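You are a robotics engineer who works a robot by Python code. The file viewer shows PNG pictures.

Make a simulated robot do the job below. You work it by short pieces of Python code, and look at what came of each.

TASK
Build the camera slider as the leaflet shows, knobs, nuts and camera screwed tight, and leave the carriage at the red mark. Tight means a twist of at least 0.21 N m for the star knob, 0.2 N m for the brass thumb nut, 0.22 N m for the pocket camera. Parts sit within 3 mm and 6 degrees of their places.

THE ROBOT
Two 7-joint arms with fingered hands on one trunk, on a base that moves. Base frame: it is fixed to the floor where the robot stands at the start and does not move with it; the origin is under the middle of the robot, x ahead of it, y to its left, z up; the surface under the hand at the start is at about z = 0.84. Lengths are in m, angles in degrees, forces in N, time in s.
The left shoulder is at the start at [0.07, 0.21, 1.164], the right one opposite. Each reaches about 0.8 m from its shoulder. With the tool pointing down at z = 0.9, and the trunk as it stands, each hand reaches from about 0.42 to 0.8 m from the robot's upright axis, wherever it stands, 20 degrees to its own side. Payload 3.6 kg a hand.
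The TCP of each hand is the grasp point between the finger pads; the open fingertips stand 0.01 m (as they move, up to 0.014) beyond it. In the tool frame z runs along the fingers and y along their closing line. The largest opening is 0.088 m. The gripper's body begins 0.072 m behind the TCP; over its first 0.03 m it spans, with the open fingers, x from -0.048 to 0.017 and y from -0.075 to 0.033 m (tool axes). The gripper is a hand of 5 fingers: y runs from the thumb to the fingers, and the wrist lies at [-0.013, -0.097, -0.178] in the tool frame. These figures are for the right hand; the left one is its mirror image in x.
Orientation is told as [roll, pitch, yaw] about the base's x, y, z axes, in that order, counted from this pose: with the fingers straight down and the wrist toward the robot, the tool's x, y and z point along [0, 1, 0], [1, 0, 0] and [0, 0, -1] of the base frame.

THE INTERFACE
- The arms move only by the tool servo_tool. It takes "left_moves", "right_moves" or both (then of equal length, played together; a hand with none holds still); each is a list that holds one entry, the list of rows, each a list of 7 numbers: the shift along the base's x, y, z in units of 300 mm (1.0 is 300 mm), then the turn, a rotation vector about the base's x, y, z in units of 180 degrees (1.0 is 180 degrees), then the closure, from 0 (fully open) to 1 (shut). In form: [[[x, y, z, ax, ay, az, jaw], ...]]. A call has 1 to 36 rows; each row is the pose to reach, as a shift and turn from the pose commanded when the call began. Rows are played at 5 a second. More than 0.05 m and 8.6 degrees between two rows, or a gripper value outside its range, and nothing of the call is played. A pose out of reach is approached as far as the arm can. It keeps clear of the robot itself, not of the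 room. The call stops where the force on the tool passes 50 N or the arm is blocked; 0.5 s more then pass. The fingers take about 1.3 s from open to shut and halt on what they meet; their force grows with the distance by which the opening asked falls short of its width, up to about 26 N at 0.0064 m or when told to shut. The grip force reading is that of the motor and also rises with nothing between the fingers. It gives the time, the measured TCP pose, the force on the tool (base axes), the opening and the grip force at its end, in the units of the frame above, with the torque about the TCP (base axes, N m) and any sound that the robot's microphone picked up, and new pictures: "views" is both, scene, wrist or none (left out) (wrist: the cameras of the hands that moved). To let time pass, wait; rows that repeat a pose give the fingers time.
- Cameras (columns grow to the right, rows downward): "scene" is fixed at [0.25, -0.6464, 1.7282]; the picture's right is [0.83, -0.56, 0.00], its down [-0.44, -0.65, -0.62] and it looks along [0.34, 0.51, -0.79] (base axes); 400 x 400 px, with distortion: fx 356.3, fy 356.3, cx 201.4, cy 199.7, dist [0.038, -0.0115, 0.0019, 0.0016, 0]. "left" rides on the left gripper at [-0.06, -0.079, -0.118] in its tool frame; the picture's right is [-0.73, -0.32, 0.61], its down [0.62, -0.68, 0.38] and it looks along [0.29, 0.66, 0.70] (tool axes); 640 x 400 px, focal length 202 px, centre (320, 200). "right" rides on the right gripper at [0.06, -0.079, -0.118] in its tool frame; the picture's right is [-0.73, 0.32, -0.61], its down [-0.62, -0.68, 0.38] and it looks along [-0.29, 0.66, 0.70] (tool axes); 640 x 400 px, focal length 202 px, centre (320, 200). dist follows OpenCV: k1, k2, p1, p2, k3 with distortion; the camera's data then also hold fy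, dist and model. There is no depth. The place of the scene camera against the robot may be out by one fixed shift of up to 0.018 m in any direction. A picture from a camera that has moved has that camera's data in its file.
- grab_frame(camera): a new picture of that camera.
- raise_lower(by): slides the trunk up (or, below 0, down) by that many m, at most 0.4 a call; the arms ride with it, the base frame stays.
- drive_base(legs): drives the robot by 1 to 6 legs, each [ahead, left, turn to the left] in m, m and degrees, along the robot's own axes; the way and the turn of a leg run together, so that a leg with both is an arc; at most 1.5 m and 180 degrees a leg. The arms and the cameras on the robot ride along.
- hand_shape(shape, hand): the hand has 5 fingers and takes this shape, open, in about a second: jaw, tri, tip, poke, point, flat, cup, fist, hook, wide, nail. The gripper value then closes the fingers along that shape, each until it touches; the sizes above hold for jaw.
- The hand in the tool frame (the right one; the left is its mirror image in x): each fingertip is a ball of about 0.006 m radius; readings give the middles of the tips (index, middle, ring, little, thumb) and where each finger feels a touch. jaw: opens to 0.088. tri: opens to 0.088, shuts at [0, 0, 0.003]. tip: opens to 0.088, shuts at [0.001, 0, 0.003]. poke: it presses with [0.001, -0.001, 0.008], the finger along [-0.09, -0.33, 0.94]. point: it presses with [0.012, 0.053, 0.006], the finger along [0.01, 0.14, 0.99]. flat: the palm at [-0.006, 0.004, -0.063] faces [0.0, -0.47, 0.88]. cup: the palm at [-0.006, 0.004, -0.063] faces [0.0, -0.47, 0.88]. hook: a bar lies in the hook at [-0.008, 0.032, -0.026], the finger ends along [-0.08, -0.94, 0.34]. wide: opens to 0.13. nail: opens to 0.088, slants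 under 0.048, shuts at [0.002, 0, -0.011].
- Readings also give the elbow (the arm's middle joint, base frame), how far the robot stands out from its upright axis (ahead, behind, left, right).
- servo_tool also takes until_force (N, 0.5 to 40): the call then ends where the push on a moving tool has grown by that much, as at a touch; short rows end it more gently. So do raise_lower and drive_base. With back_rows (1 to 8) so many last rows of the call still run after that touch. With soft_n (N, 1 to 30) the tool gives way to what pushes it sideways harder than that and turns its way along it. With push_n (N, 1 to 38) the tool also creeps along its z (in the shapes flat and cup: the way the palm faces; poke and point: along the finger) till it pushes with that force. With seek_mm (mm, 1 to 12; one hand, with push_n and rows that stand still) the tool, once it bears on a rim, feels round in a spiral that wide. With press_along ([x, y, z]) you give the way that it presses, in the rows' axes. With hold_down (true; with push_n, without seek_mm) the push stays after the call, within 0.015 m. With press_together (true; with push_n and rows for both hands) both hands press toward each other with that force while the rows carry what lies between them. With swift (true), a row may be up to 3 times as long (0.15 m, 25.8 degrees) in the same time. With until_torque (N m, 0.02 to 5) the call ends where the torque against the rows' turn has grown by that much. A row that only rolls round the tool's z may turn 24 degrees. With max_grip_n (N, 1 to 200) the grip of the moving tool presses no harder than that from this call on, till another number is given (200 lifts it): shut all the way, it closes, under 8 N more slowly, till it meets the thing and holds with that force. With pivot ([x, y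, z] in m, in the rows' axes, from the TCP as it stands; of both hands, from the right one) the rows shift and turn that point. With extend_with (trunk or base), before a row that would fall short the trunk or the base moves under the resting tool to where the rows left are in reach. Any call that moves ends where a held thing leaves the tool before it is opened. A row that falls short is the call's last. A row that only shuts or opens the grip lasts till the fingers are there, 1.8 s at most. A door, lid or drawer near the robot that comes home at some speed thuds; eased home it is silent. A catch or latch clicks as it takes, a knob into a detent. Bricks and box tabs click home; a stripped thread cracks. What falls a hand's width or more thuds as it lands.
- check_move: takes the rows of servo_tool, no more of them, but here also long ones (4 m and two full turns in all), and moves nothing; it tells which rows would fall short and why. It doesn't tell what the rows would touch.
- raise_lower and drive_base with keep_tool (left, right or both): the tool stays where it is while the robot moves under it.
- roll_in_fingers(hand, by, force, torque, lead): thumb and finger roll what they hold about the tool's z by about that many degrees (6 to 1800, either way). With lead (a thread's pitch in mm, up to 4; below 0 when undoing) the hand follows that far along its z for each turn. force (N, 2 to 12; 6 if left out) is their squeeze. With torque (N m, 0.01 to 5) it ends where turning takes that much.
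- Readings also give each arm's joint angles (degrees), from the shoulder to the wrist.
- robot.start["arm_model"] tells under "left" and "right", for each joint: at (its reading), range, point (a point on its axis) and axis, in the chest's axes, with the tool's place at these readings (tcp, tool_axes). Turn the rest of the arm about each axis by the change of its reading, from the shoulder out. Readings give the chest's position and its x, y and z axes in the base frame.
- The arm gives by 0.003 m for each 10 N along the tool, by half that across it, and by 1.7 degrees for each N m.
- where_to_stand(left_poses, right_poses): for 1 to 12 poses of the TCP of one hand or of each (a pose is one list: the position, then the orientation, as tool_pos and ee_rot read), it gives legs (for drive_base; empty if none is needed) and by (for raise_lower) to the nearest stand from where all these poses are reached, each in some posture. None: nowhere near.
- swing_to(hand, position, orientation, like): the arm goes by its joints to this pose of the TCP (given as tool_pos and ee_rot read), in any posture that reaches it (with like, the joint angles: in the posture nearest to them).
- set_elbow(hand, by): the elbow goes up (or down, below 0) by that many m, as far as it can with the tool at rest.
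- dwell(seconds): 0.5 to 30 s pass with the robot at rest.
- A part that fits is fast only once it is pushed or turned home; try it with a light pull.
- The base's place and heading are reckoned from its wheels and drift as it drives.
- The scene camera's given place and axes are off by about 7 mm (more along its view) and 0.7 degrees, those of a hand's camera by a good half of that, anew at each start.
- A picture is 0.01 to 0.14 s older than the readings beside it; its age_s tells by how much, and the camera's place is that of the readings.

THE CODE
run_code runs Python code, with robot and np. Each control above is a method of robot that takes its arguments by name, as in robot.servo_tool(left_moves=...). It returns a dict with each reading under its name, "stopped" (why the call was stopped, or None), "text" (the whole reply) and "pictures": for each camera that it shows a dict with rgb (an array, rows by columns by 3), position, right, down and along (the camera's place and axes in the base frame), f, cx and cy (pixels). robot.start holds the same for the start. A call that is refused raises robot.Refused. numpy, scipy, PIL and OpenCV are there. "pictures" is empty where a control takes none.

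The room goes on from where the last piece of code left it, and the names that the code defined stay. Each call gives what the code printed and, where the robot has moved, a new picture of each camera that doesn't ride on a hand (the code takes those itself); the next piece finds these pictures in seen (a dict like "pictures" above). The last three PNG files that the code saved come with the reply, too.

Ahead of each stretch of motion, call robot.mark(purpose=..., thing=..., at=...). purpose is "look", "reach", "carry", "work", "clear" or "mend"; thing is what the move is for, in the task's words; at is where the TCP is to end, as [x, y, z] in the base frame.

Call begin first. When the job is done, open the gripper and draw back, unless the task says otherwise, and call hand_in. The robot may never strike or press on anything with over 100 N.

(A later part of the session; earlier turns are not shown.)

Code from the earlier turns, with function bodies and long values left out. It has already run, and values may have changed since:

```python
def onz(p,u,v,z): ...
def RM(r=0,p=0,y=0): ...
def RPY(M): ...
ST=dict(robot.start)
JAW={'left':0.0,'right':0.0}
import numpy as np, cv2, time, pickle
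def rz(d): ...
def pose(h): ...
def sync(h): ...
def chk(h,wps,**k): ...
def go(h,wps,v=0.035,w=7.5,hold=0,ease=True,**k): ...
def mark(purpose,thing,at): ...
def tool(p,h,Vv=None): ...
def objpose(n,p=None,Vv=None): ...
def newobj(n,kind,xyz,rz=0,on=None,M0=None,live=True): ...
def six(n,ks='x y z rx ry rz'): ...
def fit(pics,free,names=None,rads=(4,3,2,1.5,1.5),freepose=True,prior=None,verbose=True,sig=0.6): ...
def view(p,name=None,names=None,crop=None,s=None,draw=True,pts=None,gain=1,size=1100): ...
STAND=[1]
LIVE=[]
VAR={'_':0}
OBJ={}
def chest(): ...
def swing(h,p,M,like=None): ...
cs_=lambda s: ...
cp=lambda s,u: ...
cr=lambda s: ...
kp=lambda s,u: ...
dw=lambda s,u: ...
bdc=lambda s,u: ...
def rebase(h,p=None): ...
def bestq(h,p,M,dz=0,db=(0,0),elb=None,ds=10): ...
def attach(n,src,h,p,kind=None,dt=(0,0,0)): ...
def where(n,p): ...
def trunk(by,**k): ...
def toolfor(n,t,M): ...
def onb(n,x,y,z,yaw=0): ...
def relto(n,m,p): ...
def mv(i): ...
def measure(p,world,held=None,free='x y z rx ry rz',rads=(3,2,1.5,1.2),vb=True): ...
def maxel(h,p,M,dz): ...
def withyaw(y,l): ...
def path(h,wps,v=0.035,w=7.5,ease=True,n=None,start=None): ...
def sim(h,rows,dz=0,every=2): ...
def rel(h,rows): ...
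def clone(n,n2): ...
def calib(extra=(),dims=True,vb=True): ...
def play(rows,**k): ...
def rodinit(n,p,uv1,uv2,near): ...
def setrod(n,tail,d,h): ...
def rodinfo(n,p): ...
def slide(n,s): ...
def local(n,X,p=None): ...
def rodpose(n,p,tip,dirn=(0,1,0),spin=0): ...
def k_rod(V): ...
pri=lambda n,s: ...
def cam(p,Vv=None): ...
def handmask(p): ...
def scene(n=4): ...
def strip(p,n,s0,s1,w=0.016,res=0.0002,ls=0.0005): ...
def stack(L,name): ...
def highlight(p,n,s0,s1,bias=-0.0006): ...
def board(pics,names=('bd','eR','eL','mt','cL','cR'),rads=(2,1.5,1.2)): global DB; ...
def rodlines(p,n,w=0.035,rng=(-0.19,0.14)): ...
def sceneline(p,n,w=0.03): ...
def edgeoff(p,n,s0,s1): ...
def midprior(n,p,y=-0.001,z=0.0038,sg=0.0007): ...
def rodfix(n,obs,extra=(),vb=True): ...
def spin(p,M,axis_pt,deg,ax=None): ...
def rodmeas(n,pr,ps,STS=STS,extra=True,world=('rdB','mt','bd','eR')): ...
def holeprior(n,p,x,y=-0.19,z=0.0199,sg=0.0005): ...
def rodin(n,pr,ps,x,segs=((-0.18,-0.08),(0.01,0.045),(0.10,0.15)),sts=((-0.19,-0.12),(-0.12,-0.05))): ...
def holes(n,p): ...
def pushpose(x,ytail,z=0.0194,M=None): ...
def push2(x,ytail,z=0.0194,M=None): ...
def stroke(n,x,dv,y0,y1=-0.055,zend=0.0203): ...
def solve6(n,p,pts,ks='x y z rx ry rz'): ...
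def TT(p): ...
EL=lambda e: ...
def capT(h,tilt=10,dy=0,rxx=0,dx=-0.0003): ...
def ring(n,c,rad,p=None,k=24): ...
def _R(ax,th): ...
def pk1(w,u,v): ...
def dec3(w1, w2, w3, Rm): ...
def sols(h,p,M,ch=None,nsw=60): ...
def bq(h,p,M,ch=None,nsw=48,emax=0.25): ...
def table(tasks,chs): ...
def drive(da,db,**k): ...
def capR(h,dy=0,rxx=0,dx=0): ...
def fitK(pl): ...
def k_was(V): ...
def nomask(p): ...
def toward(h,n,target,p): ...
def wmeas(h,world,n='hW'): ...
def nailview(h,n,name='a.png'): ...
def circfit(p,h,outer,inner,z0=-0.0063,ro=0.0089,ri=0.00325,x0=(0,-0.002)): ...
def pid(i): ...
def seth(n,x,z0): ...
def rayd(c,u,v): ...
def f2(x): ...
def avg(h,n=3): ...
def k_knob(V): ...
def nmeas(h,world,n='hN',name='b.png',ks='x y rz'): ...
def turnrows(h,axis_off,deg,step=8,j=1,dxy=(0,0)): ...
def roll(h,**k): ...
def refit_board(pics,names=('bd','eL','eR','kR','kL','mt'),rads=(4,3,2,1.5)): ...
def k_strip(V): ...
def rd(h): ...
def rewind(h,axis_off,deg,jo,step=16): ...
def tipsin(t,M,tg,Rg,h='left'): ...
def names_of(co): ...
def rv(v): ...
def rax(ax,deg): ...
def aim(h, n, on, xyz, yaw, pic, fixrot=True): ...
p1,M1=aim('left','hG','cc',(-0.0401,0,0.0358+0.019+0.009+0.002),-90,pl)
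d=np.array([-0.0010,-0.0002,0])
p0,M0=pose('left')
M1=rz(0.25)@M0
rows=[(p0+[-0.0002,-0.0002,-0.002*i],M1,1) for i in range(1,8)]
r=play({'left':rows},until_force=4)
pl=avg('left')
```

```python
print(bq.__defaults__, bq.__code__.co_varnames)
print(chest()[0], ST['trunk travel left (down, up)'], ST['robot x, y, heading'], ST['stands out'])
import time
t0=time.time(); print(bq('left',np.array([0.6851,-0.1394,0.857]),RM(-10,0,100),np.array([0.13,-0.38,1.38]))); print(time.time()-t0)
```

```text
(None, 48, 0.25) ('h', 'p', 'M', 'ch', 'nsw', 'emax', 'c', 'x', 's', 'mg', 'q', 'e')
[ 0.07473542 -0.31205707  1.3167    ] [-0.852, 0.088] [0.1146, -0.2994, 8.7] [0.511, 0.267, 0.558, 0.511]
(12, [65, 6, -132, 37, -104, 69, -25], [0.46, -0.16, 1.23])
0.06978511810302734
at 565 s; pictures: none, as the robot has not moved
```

```python
A=np.array
def mg(h,p,M,ch):
    x=bq(h,A(p),M,A(ch)); return -99 if x is None else x[0]
tasks={
'g2pick-8':('left',(0.6851,-0.1394,0.857),RM(-8,0,100)),
'g2pick-14':('left',(0.6851,-0.1394,0.857),RM(-14,0,100)),
'g2put-8':('left',(0.5015,-0.1145,0.907),RM(-8,0,-92)),
'g2put-14':('left',(0.5015,-0.1145,0.907),RM(-14,0,-92)),
'Lnear-30':('left',(0.4215,-0.111,0.92),RM(0,0,-30)),
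'Lnear-130':('left',(0.4215,-0.111,0.92),RM(0,0,-130)),
'Lfar-30':('left',(0.5015,-0.1145,0.92),RM(0,0,-30)),
'Lfar-130':('left',(0.5015,-0.1145,0.92),RM(0,0,-130)),
'Lnut1':('left',(0.645,-0.245,0.855),RM(0,0,-60)),
'Lnut2':('left',(0.69,-0.22,0.855),RM(0,0,-60)),
'Rnut1':('right',(0.645,-0.245,0.855),RM(0,0,60)),
'Rnear85':('right',(0.4215,-0.111,0.92),RM(0,0,85)),
'Rfar85':('right',(0.5015,-0.1145,0.92),RM(0,0,85)),
'Rpin':('right',(0.72,-0.46,0.88),RM(0,0,40)),
'Rpinput':('right',(0.463,-0.08,0.92),RM(0,0,85)),
'Rplate':('right',(0.90,-0.39,0.85),RM(0,-20,10)),
'Rcam':('right',(0.81,-0.49,0.87),RM(0,0,10)),
}
chs=[(0.09,-0.33,1.40),(0.13,-0.31,1.38),(0.13,-0.38,1.38),(0.13,-0.38,1.40),(0.16,-0.31,1.40),(0.16,-0.38,1.40),(0.16,-0.25,1.40),(0.16,-0.2,1.40),(0.13,-0.2,1.40),(0.16,-0.31,1.25),(0.16,-0.2,1.25)]
print(' '*10,*['%16s'%str(c).replace(' ','') for c in chs])
for k,(h,p_,M_) in tasks.items():
    print('%10s'%k,*['%16d'%mg(h,p_,M_,c) for c in chs])
```

```text
(0.09,-0.33,1.4) (0.13,-0.31,1.38) (0.13,-0.38,1.38) (0.13,-0.38,1.4) (0.16,-0.31,1.4) (0.16,-0.38,1.4) (0.16,-0.25,1.4)  (0.16,-0.2,1.4)  (0.13,-0.2,1.4) (0.16,-0.31,1.25) (0.16,-0.2,1.25)
  g2pick-8              -99              -99               11              -99                9               12              -99              -99              -99                4              -99
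 g2pick-14              -99                9               13               14               10               11              -99              -99              -99                5              -99
   g2put-8               35               40               35               35               40               37               45               42               44               28               26
  g2put-14               30               34               29               31               37               32               38               42               39               29               30
  Lnear-30               27               17               21               25               19               22               18               19               22              -99              -99
 Lnear-130               29               30               25               27               32               30               35               33               35               15               15
   Lfar-30               38               27               31               35               27               31               26               28               31                2                3
  Lfar-130               22               26               23               23               29               24               31               34               29               20               30
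     Lnut1               36               46               55               52               48               56               40               32               27               45               43
     Lnut2              -99               41               42               32               44               49               36               28              -99               48               43
     Rnut1              -99               28              -99              -99               30              -99               40               47               42               41               47
   Rnear85              -99               24              -99              -99               24              -99               35               39               42               23               17
    Rfar85              -99               21              -99              -99               22              -99               33               42               40               25               29
      Rpin              -99               51               43               40               53               45               56               51               36               45               49
   Rpinput              -99              -99              -99              -99              -99              -99               28               37               36              -99               27
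    Rplate              -99              -99              -99              -99              -99              -99              -99              -99              -99               24               32
      Rcam              -99              -99              -99              -99              -99              -99              -99              -99              -99               43               48
at 565 s; pictures: none, as the robot has not moved
```

```python
for rl_ in (0,-4,-8):
    print('roll',rl_)
    for a_ in (0.13,0.15,0.17):
        for z_ in (1.28,1.32,1.36):
            print(a_,z_,*['%5d'%mg('left',(0.6851,-0.1374,0.857),RM(rl_,0,100.5),(a_,b_,z_)) for b_ in (-0.30,-0.33,-0.36,-0.39,-0.42,-0.45)])
print(bq('left',A((0.6851,-0.1374,0.857)),RM(-4,0,100.5),A((0.15,-0.39,1.36))))
am=robot.start['arm_model']['left']; print([ (j['range']) for j in am['joints']] if 'joints' in am else am.keys())
```

```text
roll 0
0.13 1.28     2     3     3     3     5     6
0.13 1.32     2     4     6     6     6     8
0.13 1.36   -99   -99     6     8    10    11
0.15 1.28     2     2     3     5     6     7
0.15 1.32     4     3     5     6     7     9
0.15 1.36     0     6     6     7     9    10
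0.17 1.28     2     3     5     5     5     5
0.17 1.32     3     4     6     7     7     7
0.17 1.36     4     5     7     8    10    11
roll -4
0.13 1.28     3     3     4     6     7     8
0.13 1.32     5     4     5     7     9    10
0.13 1.36   -99     7     8     9    10    12
0.15 1.28     2     4     5     6     6     6
0.15 1.32     3     5     7     8     8     9
0.15 1.36     5     6     8     9    11    12
0.17 1.28     3     5     5     4     4     6
0.17 1.32     4     6     6     6     6     7
0.17 1.36     5     7     9     9     9    10
roll -8
0.13 1.28     3     4     6     7     7     7
0.13 1.32     4     6     7     9    10    10
0.13 1.36     2     7     9    10    12    14
0.15 1.28     4     5     6     5     5     7
0.15 1.32     5     6     7     7     7     8
0.15 1.36     6     8     9    10    11    11
0.17 1.28     5     5     4     4     6     7
0.17 1.32     6     6     5     6     7     9
0.17 1.36     7     8     8     8     9    11
(9, [71, 11, -135, 48, -98, 71, -26], [0.5, -0.14, 1.24])
dict_keys(['at', 'range', 'point', 'axis', 'slides', 'tcp', 'tool_axes'])
at 565 s; pictures: none, as the robot has not moved
```

```python
print(am['range'])
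chA=A((0.14,-0.40,1.37))
for yaw,p_ in [(-92,(0.423,-0.11,0.95)),(-45,(0.5,-0.12,0.96)),(0,(0.57,-0.13,0.96)),(40,(0.63,-0.135,0.95)),(70,(0.67,-0.137,0.93)),(100.5,(0.685,-0.137,0.90)),(100.5,(0.685,-0.137,0.857))]:
    print(yaw,bq('left',A(p_),RM(-3,0,yaw),chA))
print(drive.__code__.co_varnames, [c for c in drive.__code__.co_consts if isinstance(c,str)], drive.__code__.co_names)
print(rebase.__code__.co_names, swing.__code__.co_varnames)
print({k:round(v,4) for k,v in VAR.items() if k[0]=='s' and k[1].isdigit()})
```

```text
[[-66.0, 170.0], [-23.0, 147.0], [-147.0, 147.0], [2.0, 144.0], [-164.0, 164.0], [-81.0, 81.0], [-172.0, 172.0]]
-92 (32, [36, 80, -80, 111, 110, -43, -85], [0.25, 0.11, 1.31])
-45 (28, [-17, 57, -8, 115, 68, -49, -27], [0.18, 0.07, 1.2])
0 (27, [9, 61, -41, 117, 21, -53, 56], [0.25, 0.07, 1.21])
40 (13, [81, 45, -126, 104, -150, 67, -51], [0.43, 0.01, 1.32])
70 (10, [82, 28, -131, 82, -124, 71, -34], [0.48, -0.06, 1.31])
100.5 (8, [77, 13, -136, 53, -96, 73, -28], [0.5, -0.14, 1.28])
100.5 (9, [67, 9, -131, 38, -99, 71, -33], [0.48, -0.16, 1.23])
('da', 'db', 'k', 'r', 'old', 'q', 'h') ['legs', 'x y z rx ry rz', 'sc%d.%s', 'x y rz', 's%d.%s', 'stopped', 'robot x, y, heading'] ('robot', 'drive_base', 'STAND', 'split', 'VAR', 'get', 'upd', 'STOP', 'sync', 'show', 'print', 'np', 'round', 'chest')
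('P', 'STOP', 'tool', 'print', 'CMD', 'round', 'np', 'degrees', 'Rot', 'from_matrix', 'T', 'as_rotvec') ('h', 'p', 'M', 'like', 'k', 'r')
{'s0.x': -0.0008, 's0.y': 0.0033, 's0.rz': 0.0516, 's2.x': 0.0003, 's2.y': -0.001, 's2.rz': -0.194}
at 565 s; pictures: none, as the robot has not moved
```

```python
p0,M0=pose('left')
mark('clear','guide strip',p0+[0,0,0.05])
r=play({'left':[(p0,M0,0),(p0,M0,0),(p0+[0,0,0.008],M0,0),(p0+[0,0,0.025],M0,0),(p0+[0,0,0.042],M0,0),(p0+[0,0,0.05],M0,0)]})
pl=avg('left'); ps=scene()
LIVE.remove('hG'); newobj('gN','strip',(-0.0401,0,0.0449),-90,on='cc')
measure(pl,['cc','bd','eR','kR'],vb=True)
fit([pl],six('gN','x y z rz'),names=['gN'],rads=(2,1.5,1.2),freepose=False)
view(pl,'a.png',names=['gN','cc','bd','eR','kR'],crop=(240,140,460,350),gain=1.4)
```

```text
left t 571.9 rd [ 0.4238 -0.1122  0.9566] [ 10.   -1.6 -92.3] cmd [ 0.4242 -0.1101  0.9563] [ 10.   -1.6 -92.3] F [ 0.7 -0.1  0.3] T [ 0.03  0.03 -0.04] w 0.0801 ff 0.0 q [74, 74, -111, 123, 96, -29, -63] elb [0.24 0.19 1.28]
381/bd:74,0.34 381/cc:272,0.29 381/eR:78,0.25 381/kR:31,0.35
  l104 x -0.45(0.16) y -0.09(0.12) z -1.14(0.22) rx 0.12(0.06) ry -0.02(0.08) rz 0.07(0.05)
nothing matched
at 572 s; pictures: scene, a.png
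```

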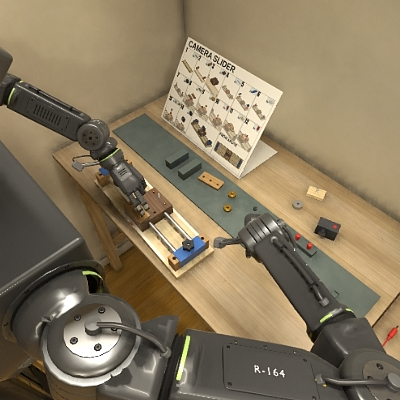

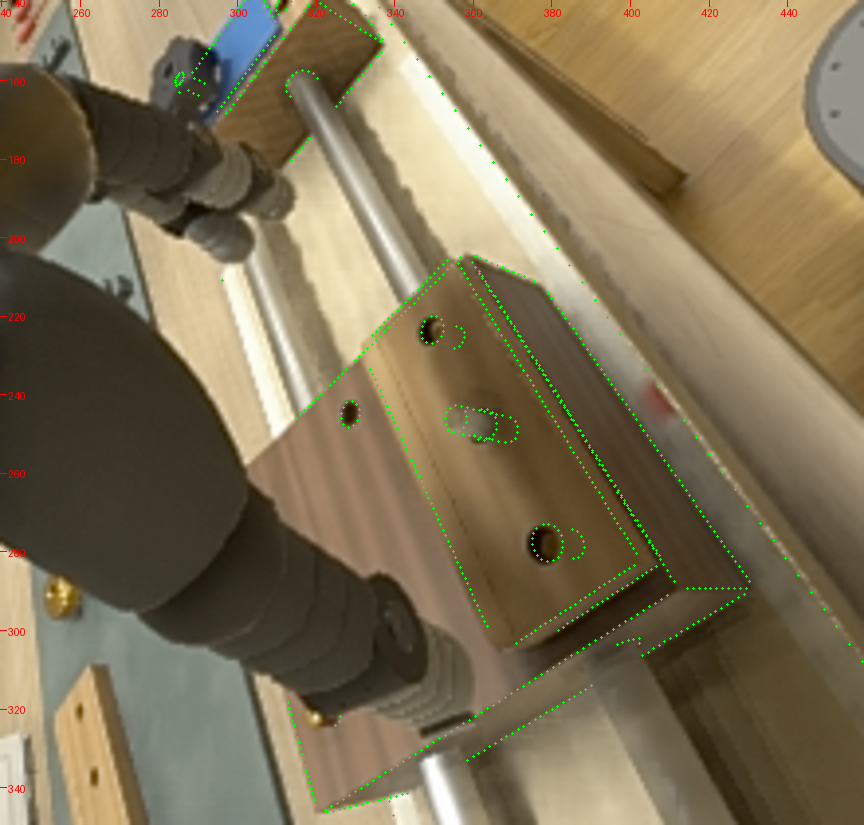

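```python
print(ST['left_fingertips'],ST['left_grip_width'],JAW)
c0=chest()[0]; print(c0)
mark('reach','guide strip',(0.685,-0.137,0.90))
r=trunk(1.362-c0[2]); print(chest()[0])
r=drive(0.14-c0[0],-0.39-c0[1]); print(r['stopped'], ST['robot x, y, heading'],STAND)
ps=scene(); pl=avg('left'); pr_=avg('right')
view(pl,'a.png',names=['gN','cc','bd','eR','kR','mt','g2'])
view(pr_,'b.png',names=['gN','cc','bd','eR','kR','mt','g2'])
```

```text
[[-0.0079, 0.0494, 0.0023], [0.0075, 0.0491, 0.0027], [0.0207, -0.0049, -0.0468], [0.0301, -0.0073, -0.0526], [0.0001, -0.0507, 0.0005]] 0.0801 {'left': 0, 'right': 0.45}
[ 0.07474986 -0.31195812  1.3168    ]
left t 573.4 rd [ 0.4238 -0.1109  1.0006] [ 10.   -1.6 -92.3] cmd [ 0.4242 -0.1101  1.0015] [ 10.   -1.6 -92.3] F [ 0.4  0.1 -0.8] T [-0.01 -0.02  0.01] w 0.0801 ff 0.0 q [74, 74, -111, 123, 96, -30, -63] elb [0.24 0.19 1.32]
right t 573.4 rd [ 0.5296 -0.4327  1.0477] [ 0.   0.1 39.8] cmd [ 0.53   -0.43    1.0452] [ 0.  0. 40.] F [ 0.1 -0.1  0.1] T [-0.02  0.   -0.04] w 0.0479 ff 0.0 q [76, 55, -100, 121, 47, -46, 42] elb [ 0.34 -0.76  1.3 ]
[0.1196, -0.2995, 1.3593]
[ 0.0751126  -0.31362798  1.3593    ]
left t 575.5 rd [ 0.4884 -0.1855  1.0011] [ 10.1  -1.6 -92.3] cmd [ 0.4884 -0.1855  1.0011] [ 10.1  -1.6 -92.3] F [-0.5 -0.7 -0.5] T [-0.05 -0.02  0.01] w 0.0801 ff 0.1 q [74, 74, -111, 123, 96, -30, -63] elb [0.31 0.11 1.32]
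right t 575.5 rd [ 0.5933 -0.5073  1.0494] [-0.1  0.1 39.8] cmd [ 0.5933 -0.5073  1.0494] [-0.1  0.1 39.8] F [0.1 0.1 0.4] T [-0.03  0.   -0.03] w 0.0479 ff 0.0 q [76, 55, -100, 121, 47, -46, 42] elb [ 0.4  -0.83  1.31]
None [0.1944, -0.3629, 8.7] [ 0.1387 -0.3887  1.3596]
None [0.1944, -0.3629, 8.7] [3]
at 576 s; pictures: scene, a.png, b.png
```

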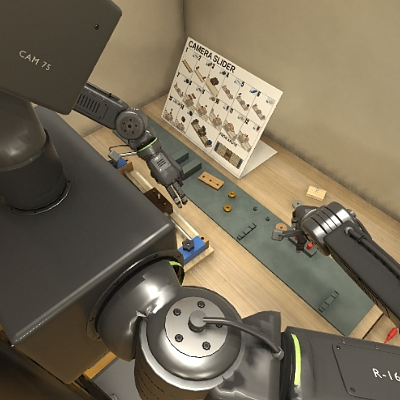

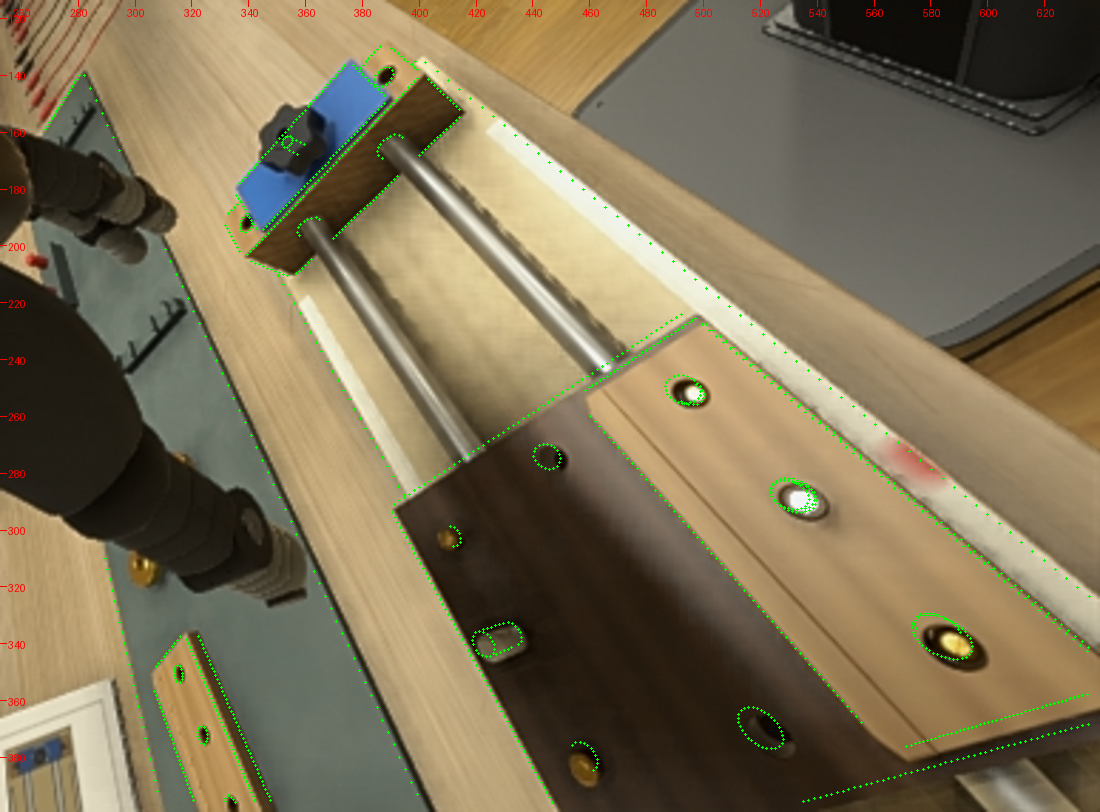

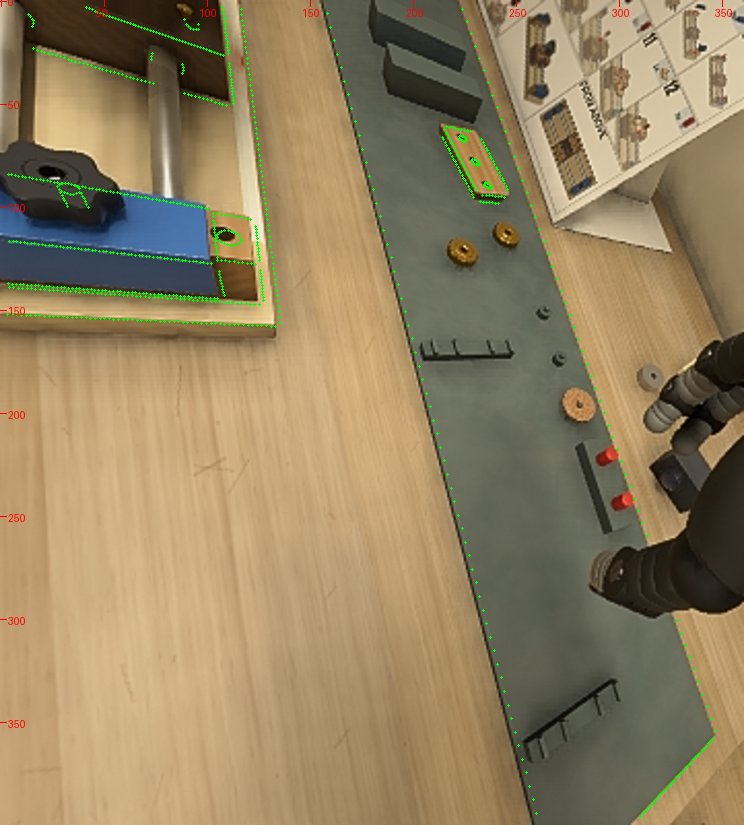

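```python
fit([pl,pr_],['s3.x','s3.y','s3.rz'],names=['cc','bd','eR','kR','mt','g2'],rads=(4,3,2,1.5))
fit([pl],six('gN','x y rz'),names=['gN'],rads=(3,2,1.5),freepose=False)
rebase('left',pl); rebase('right',pr_)
fit([pl,pr_],six('g2','x y rz'),names=['g2'],rads=(2,1.5,1.2),freepose=False)
t2,R2=objpose('g2',pl); tG2=t2+R2@A([0,0.002,0]); MG2=RM(-2,0,VAR['g2.rz']+180)
print(tG2,RPY(MG2))
p0,M0=pose('left')
wps=[(A([0.54,-0.17,0.99]),RM(5,0,-30),0),(A([0.61,-0.15,0.97]),RM(0,0,30),0),(A([0.67,-0.14,0.935]),RM(-2,0,80),0),(tG2+[0,0,0.035],MG2,0)]
print(chk('left',wps))
view(pl,'a.png',names=['gN','cc','bd','eR','kR','mt','g2'])
```

```text
386/bd:94,0.37 386/cc:333,0.21 386/eR:153,0.35 386/g2:120,0.15 386/kR:68,0.47 386/mt:88,0.22 389/bd:128,0.46 389/cc:108,0.46 389/eR:110,0.18 389/g2:103,0.15 389/kR:154,0.21 389/mt:139,0.34
  s3 x 1.34(0.62) y -2.48(0.59) rz -0.02(0.07)
386/gN:242,0.27
  gN x -39.48(0.06) y 0.02(0.05) rz -90.24(0.14)
rebase left [ 2.6 -3.1 -1.8] [ 0.03 -0.15  0.01]
rebase right [ 2.3 -2.1 -1.9] [-0.02 -0.03 -0.07]
386/g2:122,0.15 389/g2:104,0.11
  g2 x 684.81(0.12) y -139.43(0.18) rz -79.25(0.33)
[ 0.68677558 -0.1390575   0.85619824] [ -2.           0.         100.74571742]
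every row is in reach
left fingertips at the last pose, as now bent (base frame): [[0.688, 0.013, 0.891], [0.675, 0.007, 0.889], [0.677, -0.049, 0.939], [0.669, -0.054, 0.943], [0.714, -0.085, 0.891]]
at 578 s; pictures: scene, a.png
```

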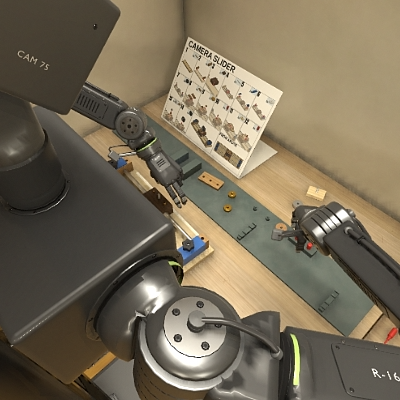

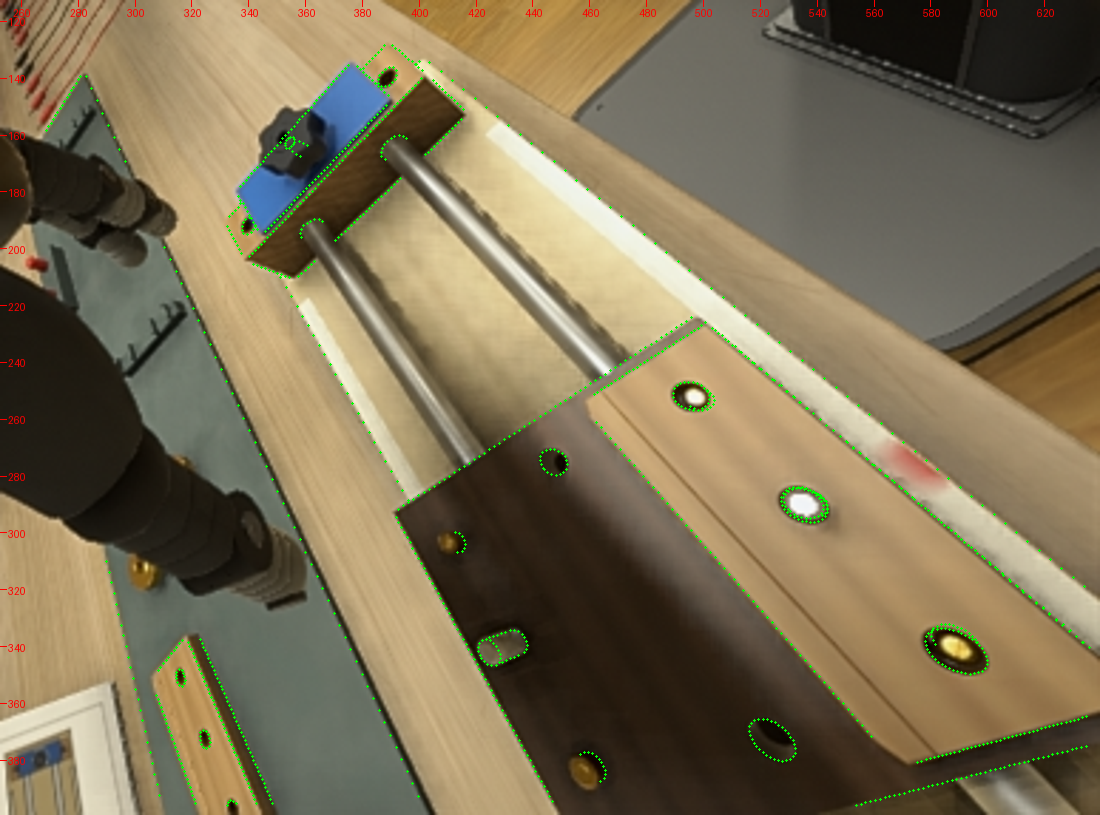

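```python
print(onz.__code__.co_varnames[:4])
view(pr_,'a.png',crop=(170,0,310,140),draw=False)
print(onz(pr_,(188,46),0.8465) if onz.__code__.co_argcount==3 else None)
```

```text
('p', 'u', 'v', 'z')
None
at 578 s; pictures: a.png
```

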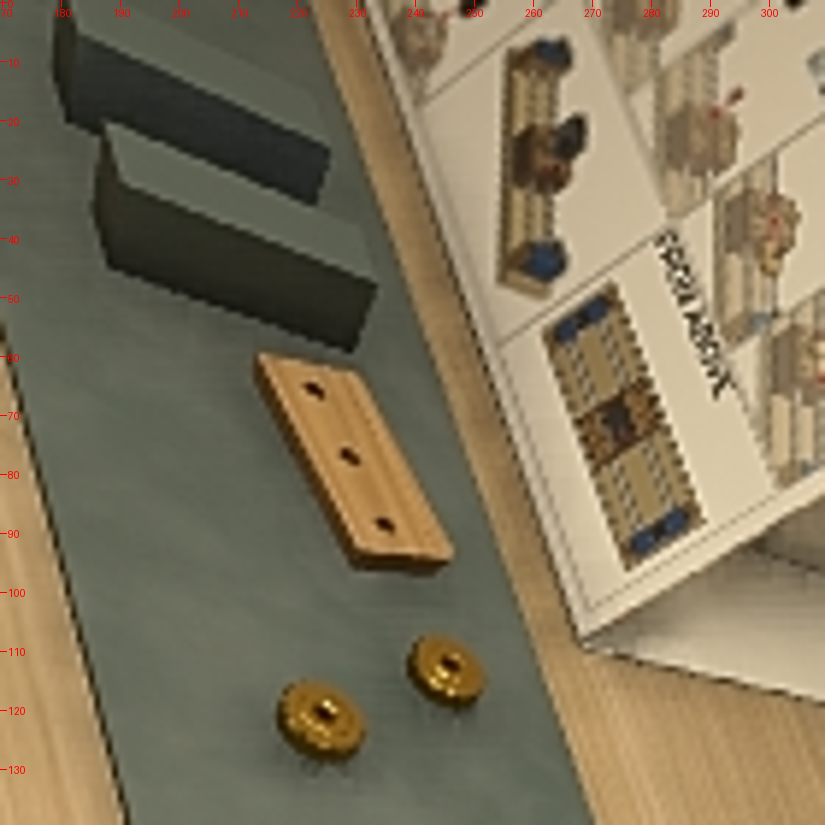

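```python
print(onz(pr_,188,45,0.8465),onz(pr_,229,59,0.8465),'top',onz(pr_,233,48,0.8765),onz(pr_,190,30,0.8765))
print('leaflet corner',onz(pr_,268,109,0.841))
print('nuts',onz(pr_,224.5,120.5,0.862),onz(pr_,245.8,112.2,0.862))
print(OBJ.keys())
print({k:round(v,3) for k,v in VAR.items() if k.startswith('lf')})
```

```text
[ 0.62187605 -0.06241549  0.8465    ] [ 0.70077383 -0.06174502  0.8465    ] top [ 0.69954607 -0.06573382  0.8765    ] [ 0.62128656 -0.06216024  0.8765    ]
leaflet corner [ 0.76220368 -0.17853489  0.841     ]
nuts [ 0.64115121 -0.24832045  0.862     ] [ 0.68873854 -0.22034016  0.862     ]
dict_keys(['bL', 'bR', 'ca', 'cL', 'cR', 'bd', 'bR2', 'bLh', 'bRh', 'bL2', 'bL3', 'bRh2', 'eR', 'bLh2', 'eL', 'mt', 'rdA', 'rdB', 'cah', 'rAh', 'cah2', 'cah3', 'rAh2', 'cah4', 'rAh3', 'rAh4', 'rAh5', 'rAh6', 'rAh7', 'rdA2', 'rA8', 'rA9', 'rA10', 'rA11', 'rA12', 'cah5', 'rA', 'cah6', 'cah7', 'rB1', 'rB2', 'rB3', 'rB4', 'cah8', 'rB5', 'rB6', 'rB7', 'cah9', 'rB', 'cah10', 'cc', 'hK', 'kL', 'kR', 'w1', 'w2', 'hW', 'wL', 'wR', 'n1', 'n2', 'hN', 'nL', 'g1', 'g2', 'nR', 'hG', 'gN'])
{'lf.W': 0.42, 'lf.H': 0.297}
at 578 s; pictures: none, as the robot has not moved
```

```python
mark('reach','guide strip',tG2)
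r=go('left',wps,w=8.2)
pl=avg('left'); measure(pl,['g2','mt'],vb=True)
tv,Mv=tool(pl,'left'); tg,Rg=objpose('g2',pl)
print('g2 in tool',np.round(Mv.T@(tg-tv)*1000,1)); print(tipsin(tv,Mv,tg,Rg))
view(pl,'a.png',names=['g2','mt'])
```

```text
left t 584.5 rd [ 0.6844 -0.1392  0.8918] [ -2.2   0.  100.7] cmd [ 0.6868 -0.1391  0.8912] [ -2.    0.  100.7] F [-0.3 -0.8  0.3] T [0.   0.   0.02] w 0.0801 ff 0.0 q [72, 17, -121, 55, 72, -81, 152] elb [ 0.49 -0.11  1.25]
392/g2:164,0.08 392/mt:126,0.22
  l107 x -0.49(0.13) y 0.60(0.10) z 0.43(0.27) rx 0.01(0.04) ry 0.04(0.09) rz 0.00(0.06)
g2 in tool [ 0.8  1.4 36.1]
[array([-47.9,   7.5,  34.2]), array([-47.7,  -7.9,  33.2]), array([52.1, -0.6, 35.6])]
at 585 s; pictures: scene, a.png
```

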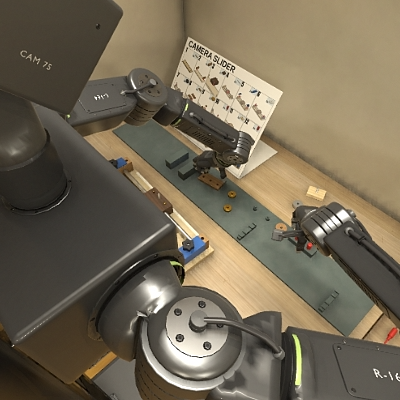

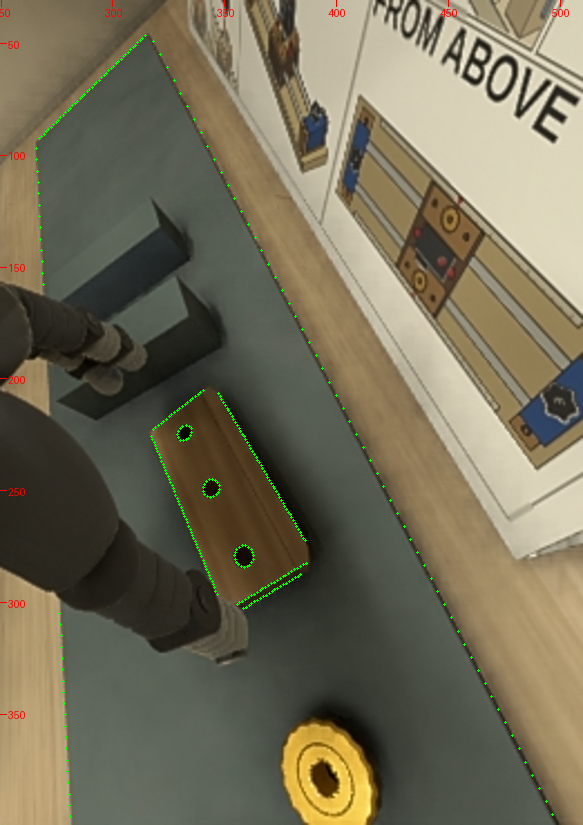

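```python
p0,M0=pose('left')
dR=rax(Rg[:,1],1.3); d=Rg@A([-0.0021,0.0020,-0.0362])
print(tipsin(tv+d,dR@Mv,tg,Rg))
M1=dR@M0; p1=p0+d
wps=[(p1+[0,0,0.015],M1,0),(p1,M1,0)]
print(chk('left',wps))
r=go('left',wps,v=0.02)
pl=avg('left'); measure(pl,['g2','mt'],vb=True)
tv,Mv=tool(pl,'left'); tg,Rg=objpose('g2',pl)
print('g2 in tool',np.round(Mv.T@(tg-tv)*1000,1)); print(tipsin(tv,Mv,tg,Rg))
view(pl,'a.png',names=['g2','mt'],crop=(250,150,450,350))
```

```text
[array([-50.1,   9.5,  -0.9]), array([-49.8,  -5.9,  -1.9]), array([50. ,  1.4, -1.7])]
every row is in reach
left fingertips at the last pose, as now bent (base frame): [[0.69, 0.015, 0.856], [0.676, 0.01, 0.854], [0.679, -0.048, 0.902], [0.671, -0.053, 0.907], [0.715, -0.083, 0.854]]
left t 587.6 rd [ 0.6858 -0.1354  0.8575] [ -2.   -1.4 100.8] cmd [ 0.6883 -0.1366  0.855 ] [ -2.   -1.3 100.7] F [ 0.5 -0.1 -0.4] T [0.02 0.02 0.01] w 0.0801 ff 0.0 q [66, 11, -121, 40, 72, -78, 147] elb [ 0.48 -0.14  1.22]
395/g2:102,0.13 395/mt:127,0.21
  l108 x 0.41(0.11) y 0.17(0.13) z -0.43(0.21) rx -0.06(0.04) ry 0.00(0.08) rz 0.05(0.06)
g2 in tool [ 3.  -1.5  0.6]
[array([-50.9,  10.9,  -0.1]), array([-50.6,  -4.5,  -1.1]), array([49.2,  2.9, -0.9])]
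at 588 s; pictures: scene, a.png
```

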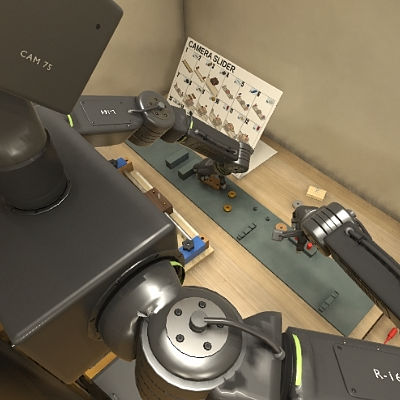

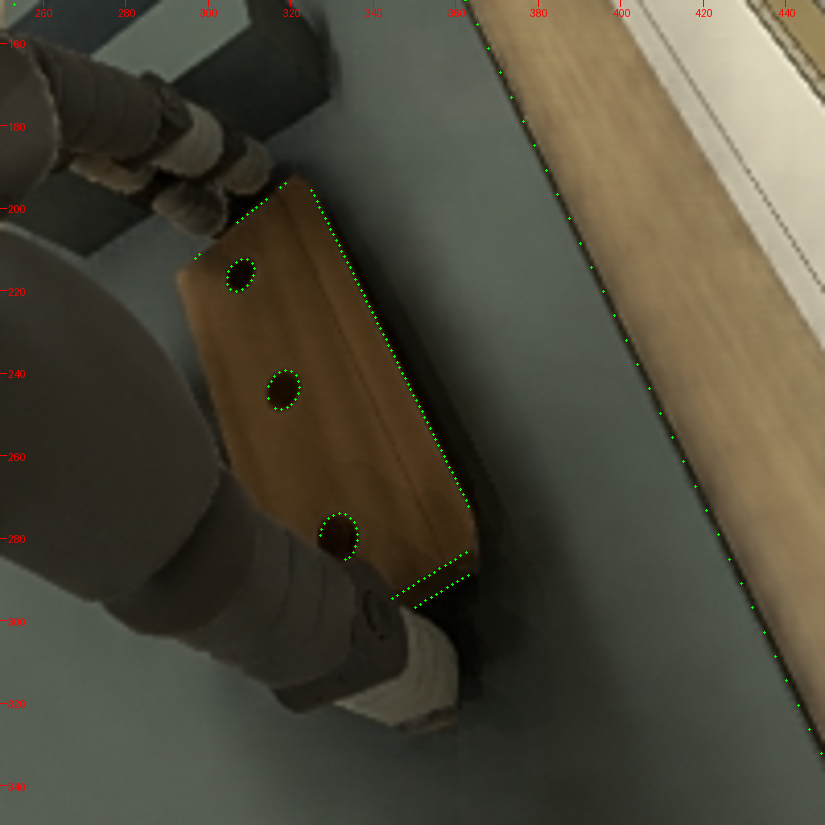

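```python
p0,M0=pose('left')
dR=rax(Rg[:,0],-1.2); d=Rg@A([0.0007,-0.0012,-0.0022])
print(tipsin(tv+d,dR@Mv,tg,Rg),RPY(dR@M0))
M1=dR@M0; p1=p0+d
r=play({'left':[(p0+d*0.5,M1,0),(p1,M1,0),(p1,M1,0.03),(p1,M1,1),(p1,M1,1)]},max_grip_n=10)
pl=avg('left'); measure(pl,['mt'],vb=True)
fit([pl],six('g2','x y z rz'),names=['g2'],rads=(3,2,1.5),freepose=False)
tv,Mv=tool(pl,'left'); tg,Rg=objpose('g2',pl)
print('g2 in tool',np.round(Mv.T@(tg-tv)*1000,1)); print(tipsin(tv,Mv,tg,Rg))
view(pl,'a.png',names=['g2','mt'],crop=(250,150,450,350),gain=1.5)
```

```text
[array([-50.2,   9.6,  -2.5]), array([-49.9,  -5.8,  -3.1]), array([49.9,  1.7, -3.1])] [ -0.79969114  -1.29971484 100.7184876 ]
left t 591.6 rd [ 0.6844 -0.136   0.8548] [ -0.8  -1.4 100.7] cmd [ 0.6873 -0.1375  0.8528] [ -0.8  -1.3 100.7] F [-0.6 -0.3  3.6] T [0.08 0.03 0.03] w 0.0829 ff 9.3 q [65, 10, -120, 38, 72, -78, 145] elb [ 0.48 -0.15  1.21]
  > left_mean force: [-0.26, 0.55, 2.48] | left_touch: [-, [0.0099, 0.0428, 0.0072], -, -, [0.0003, -0.0449, 0.0016]] | right_mean force: [-0.04, 0.3, 0.15]
398/mt:127,0.17
  l109 x 0.18(0.14) y 0.05(0.77) z 0.35(0.25) rx -0.01(0.04) ry 0.00(0.09) rz 0.00(0.07)
398/g2:78,0.08
  g2 x 685.29(0.49) y -141.55(0.61) z 856.74(0.88) rz -79.47(0.28)
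g2 in tool [ 1.6 -3.3 -2.1]
[array([-50.4,   7.9,  -3.9]), array([-46.2,  -6.8,  -3.9]), array([46.9,  1.2, -4.5])]
at 592 s; pictures: scene, a.png
```

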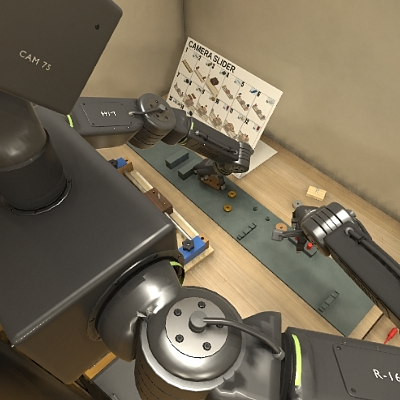

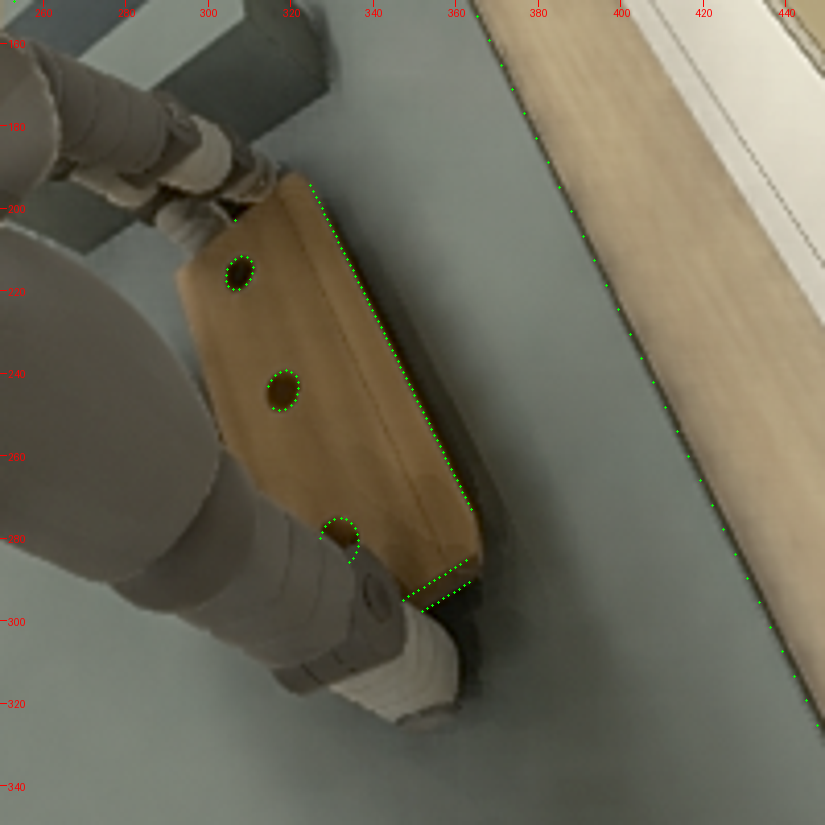

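```python
p0,M0=pose('left'); p1=p0+[0,-0.0010,0.0010]
r=play({'left':[(p1,M0,1),(p1,M0,1),(p1,M0,1),(p1,M0,1)]},max_grip_n=10)
pl=avg('left'); measure(pl,['mt'],vb=True)
fit([pl],six('g2','x y z rz'),names=['g2'],rads=(3,2,1.5),freepose=False)
tv,Mv=tool(pl,'left'); tg,Rg=objpose('g2',pl)
print('g2 in tool',np.round(Mv.T@(tg-tv)*1000,1)); print(tipsin(tv,Mv,tg,Rg))
view(pl,'a.png',names=['g2','mt'],crop=(250,150,450,350),gain=1.5)
```

```text
left t 592.8 rd [ 0.6854 -0.1356  0.856 ] [ -0.9  -1.2 100.7] cmd [ 0.6873 -0.1385  0.8538] [ -0.8  -1.3 100.7] F [0.3 0.4 3.5] T [0.   0.   0.01] w 0.0807 ff 10.8 q [65, 10, -120, 38, 72, -78, 145] elb [ 0.48 -0.15  1.21]
  > left_mean force: [-1.05, 0.36, 3.77] | left_touch: [[-0.0068, 0.039, 0.0007], [0.0082, 0.0395, 0.0036], -, -, [0.0001, -0.0416, -0.0005]] | right_mean force: [0.29, 0.09, -0.11]
401/mt:128,0.06
  l110 x -0.09(0.10) y 0.12(0.77) z 0.18(0.25) rx 0.03(0.04) ry -0.01(0.09) rz -0.04(0.05)
401/g2:87,0.09
  g2 x 684.21(0.26) y -139.37(0.23) z 855.87(0.50) rz -79.47(0.26)
g2 in tool [ 2.1 -0.8 -0.8]
[array([-44.5,   8.8,  -3.5]), array([-43.6,  -6. ,  -3.7]), array([45.4,  0.9, -3.8])]
at 593 s; pictures: scene, a.png
```

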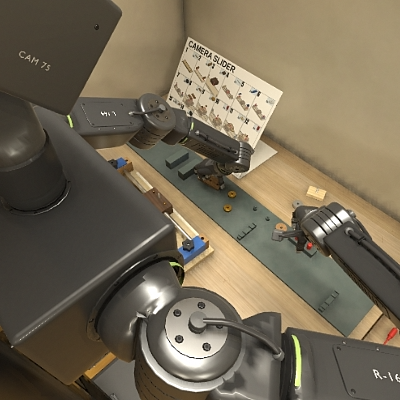

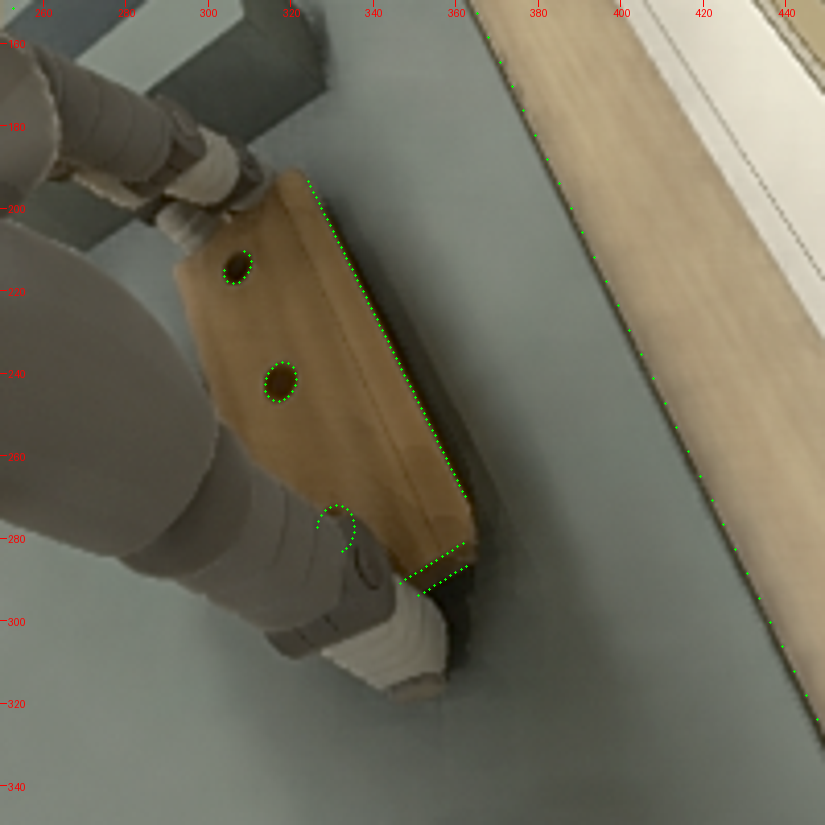

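```python
attach('hG','g2','left',pl)
t,M=onb('cc',0.0401,0,0.0358+0.009+0.019+0.005,90)
pt_,Mt=toolfor('hG',t,M); print(pt_,RPY(Mt), bq('left',pt_,Mt))
p0,M0=pose('left')
wps=[(p0+[0,0,0.02],M0,1),(A([0.665,-0.14,0.93]),RM(-1,0,78),1),(A([0.61,-0.135,0.955]),RM(0,0,25),1),(A([0.55,-0.125,0.96]),RM(0,0,-35),1),(pt_+[0.008,0,0.018],rz(8)@Mt,1),(pt_,Mt,1)]
print(chk('left',wps))
mark('carry','guide strip',pt_)
r=go('left',wps,w=8.0)
pl=avg('left'); measure(pl,['cc','bd','eR','kR','gN'],held='hG',vb=True); relto('hG','cc',pl)
view(pl,'a.png',names=['hG','cc','bd','eR','kR','gN'],crop=(220,120,460,350),gain=1.4)
```

```text
[ 0.49937394 -0.11526279  0.92942507] [ -1.08529132  -1.28991991 -92.16312132] (38, [60, 69, -102, 98, -59, 42, 89], [0.32, 0.1, 1.29])
every row is in reach
left fingertips at the last pose, as now bent (base frame): [[0.506, -0.085, 0.928], [0.521, -0.083, 0.928], [0.53, -0.032, 0.984], [0.538, -0.029, 0.988], [0.504, 0.005, 0.928]]
left t 600.5 rd [ 0.4974 -0.1144  0.9309] [ -1.2  -1.3 -92.2] cmd [ 0.4994 -0.1153  0.9294] [ -1.1  -1.3 -92.2] F [-0.3 -0.3 -0.2] T [0.01 0.01 0.01] w 0.0807 ff 10.3 q [70, 68, -114, 99, 127, -39, -94] elb [0.33 0.1  1.31]
  > left_touch: [[-0.0061, 0.0381, 0.0011], [0.0086, 0.0367, 0.0027], -, -, [0.0001, -0.0425, 0.0009]]
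404/bd:90,0.16 404/cc:235,0.26 404/eR:149,0.28 404/gN:220,0.21 404/kR:63,0.21
  l111 x -0.11(0.07) y 0.61(0.06) z -0.76(0.13) rx 0.14(0.04) ry -0.06(0.06) rz -0.03(0.04)
404/hG:89,0.09
  hG x 1.35(0.52) y -1.77(0.51) z -0.14(0.91) rx -1.76(2.25) ry 0.22(0.84) rz 0.90(0.37)
hG in cc [39.02  0.38 68.46] [-1.74  0.14 90.84]
at 600 s; pictures: scene, a.png
```

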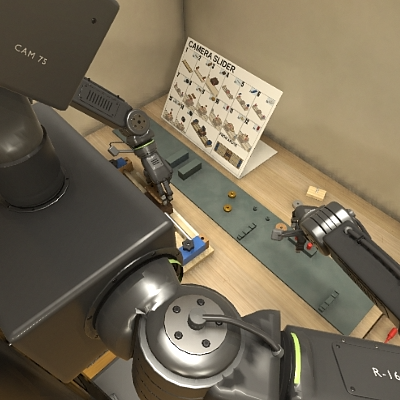

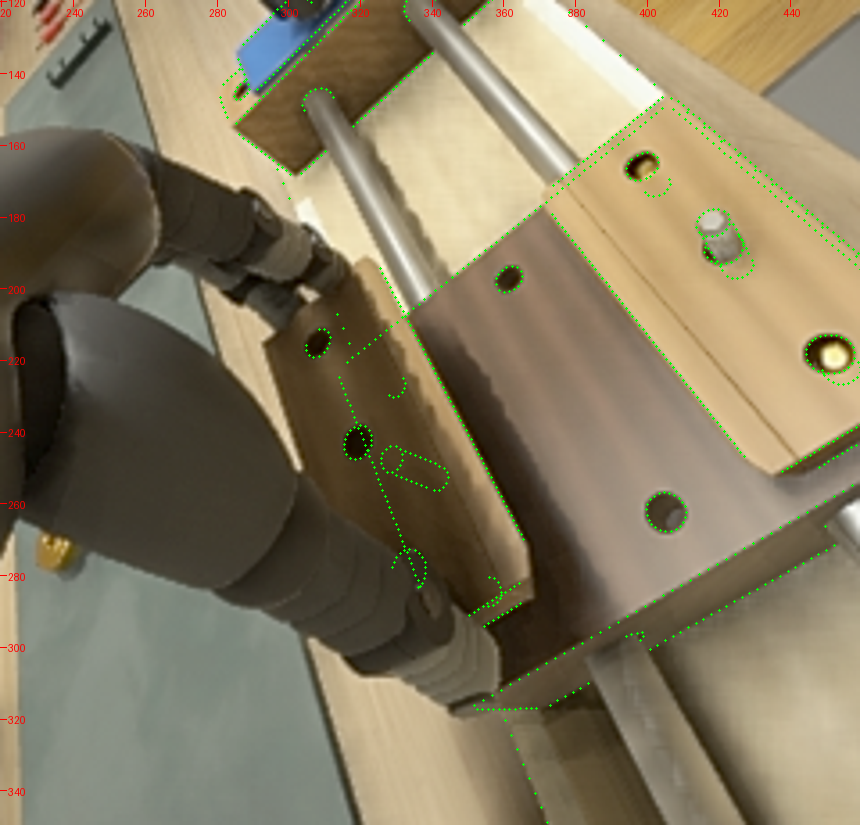

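```python
VAR['hG.y']=-0.0023; VAR['hG.rx']=0; VAR['hG.ry']=0
fit([pl],six('hG','x z rz'),names=['hG'],rads=(2,1.5,1.2),freepose=False); relto('hG','cc',pl)
p1,M1=aim('left','hG','cc',(0.0401,0,0.0358+0.019+0.009+0.002),90,pl)
print(p1-pose('left')[0],RPY(M1))
r=go('left',[(p1,M1,1)],v=0.003,hold=1)
pl=avg('left'); measure(pl,['cc','bd','eR','kR','gN'],held='hG',free='x z rz',vb=True); relto('hG','cc',pl)
view(pl,'a.png',names=['hG','cc','bd','eR','kR'],crop=(260,170,430,350),gain=1.6)
```

```text
404/hG:89,0.13
  hG x 0.82(0.13) z -1.13(0.23) rz 1.09(0.25)
hG in cc [38.5   0.93 69.45] [ 0.01 -0.11 91.03]
[ 0.00151215 -0.00098091 -0.00364531] [ -1.07418051  -1.40740832 -93.19746953]
left t 601.2 rd [ 0.4983 -0.1147  0.9276] [ -1.1  -1.4 -93.5] cmd [ 0.5009 -0.1162  0.9258] [ -1.1  -1.4 -93.2] F [ 0.1 -0.9  0. ] T [0.   0.03 0.02] w 0.08 ff 10.0 q [69, 67, -114, 97, 127, -40, -96] elb [0.33 0.09 1.3 ]
  > left_touch: [[-0.0072, 0.038, 0.0022], [0.0085, 0.0378, 0.003], -, -, [0.0003, -0.0419, 0.0006]]
407/bd:71,0.16 407/cc:248,0.25 407/eR:150,0.38 407/gN:221,0.26 407/kR:60,0.21
  l112 x 0.51(0.06) y 0.38(0.06) z -0.30(0.13) rx 0.17(0.04) ry -0.01(0.06) rz 0.05(0.04)
407/hG:90,0.15
  hG x 0.90(0.13) z -1.10(0.23) rz 1.09(0.25)
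hG in cc [40.1   0.91 66.7 ] [ 0.06 -0.11 89.84]
at 601 s; pictures: scene, a.png
```

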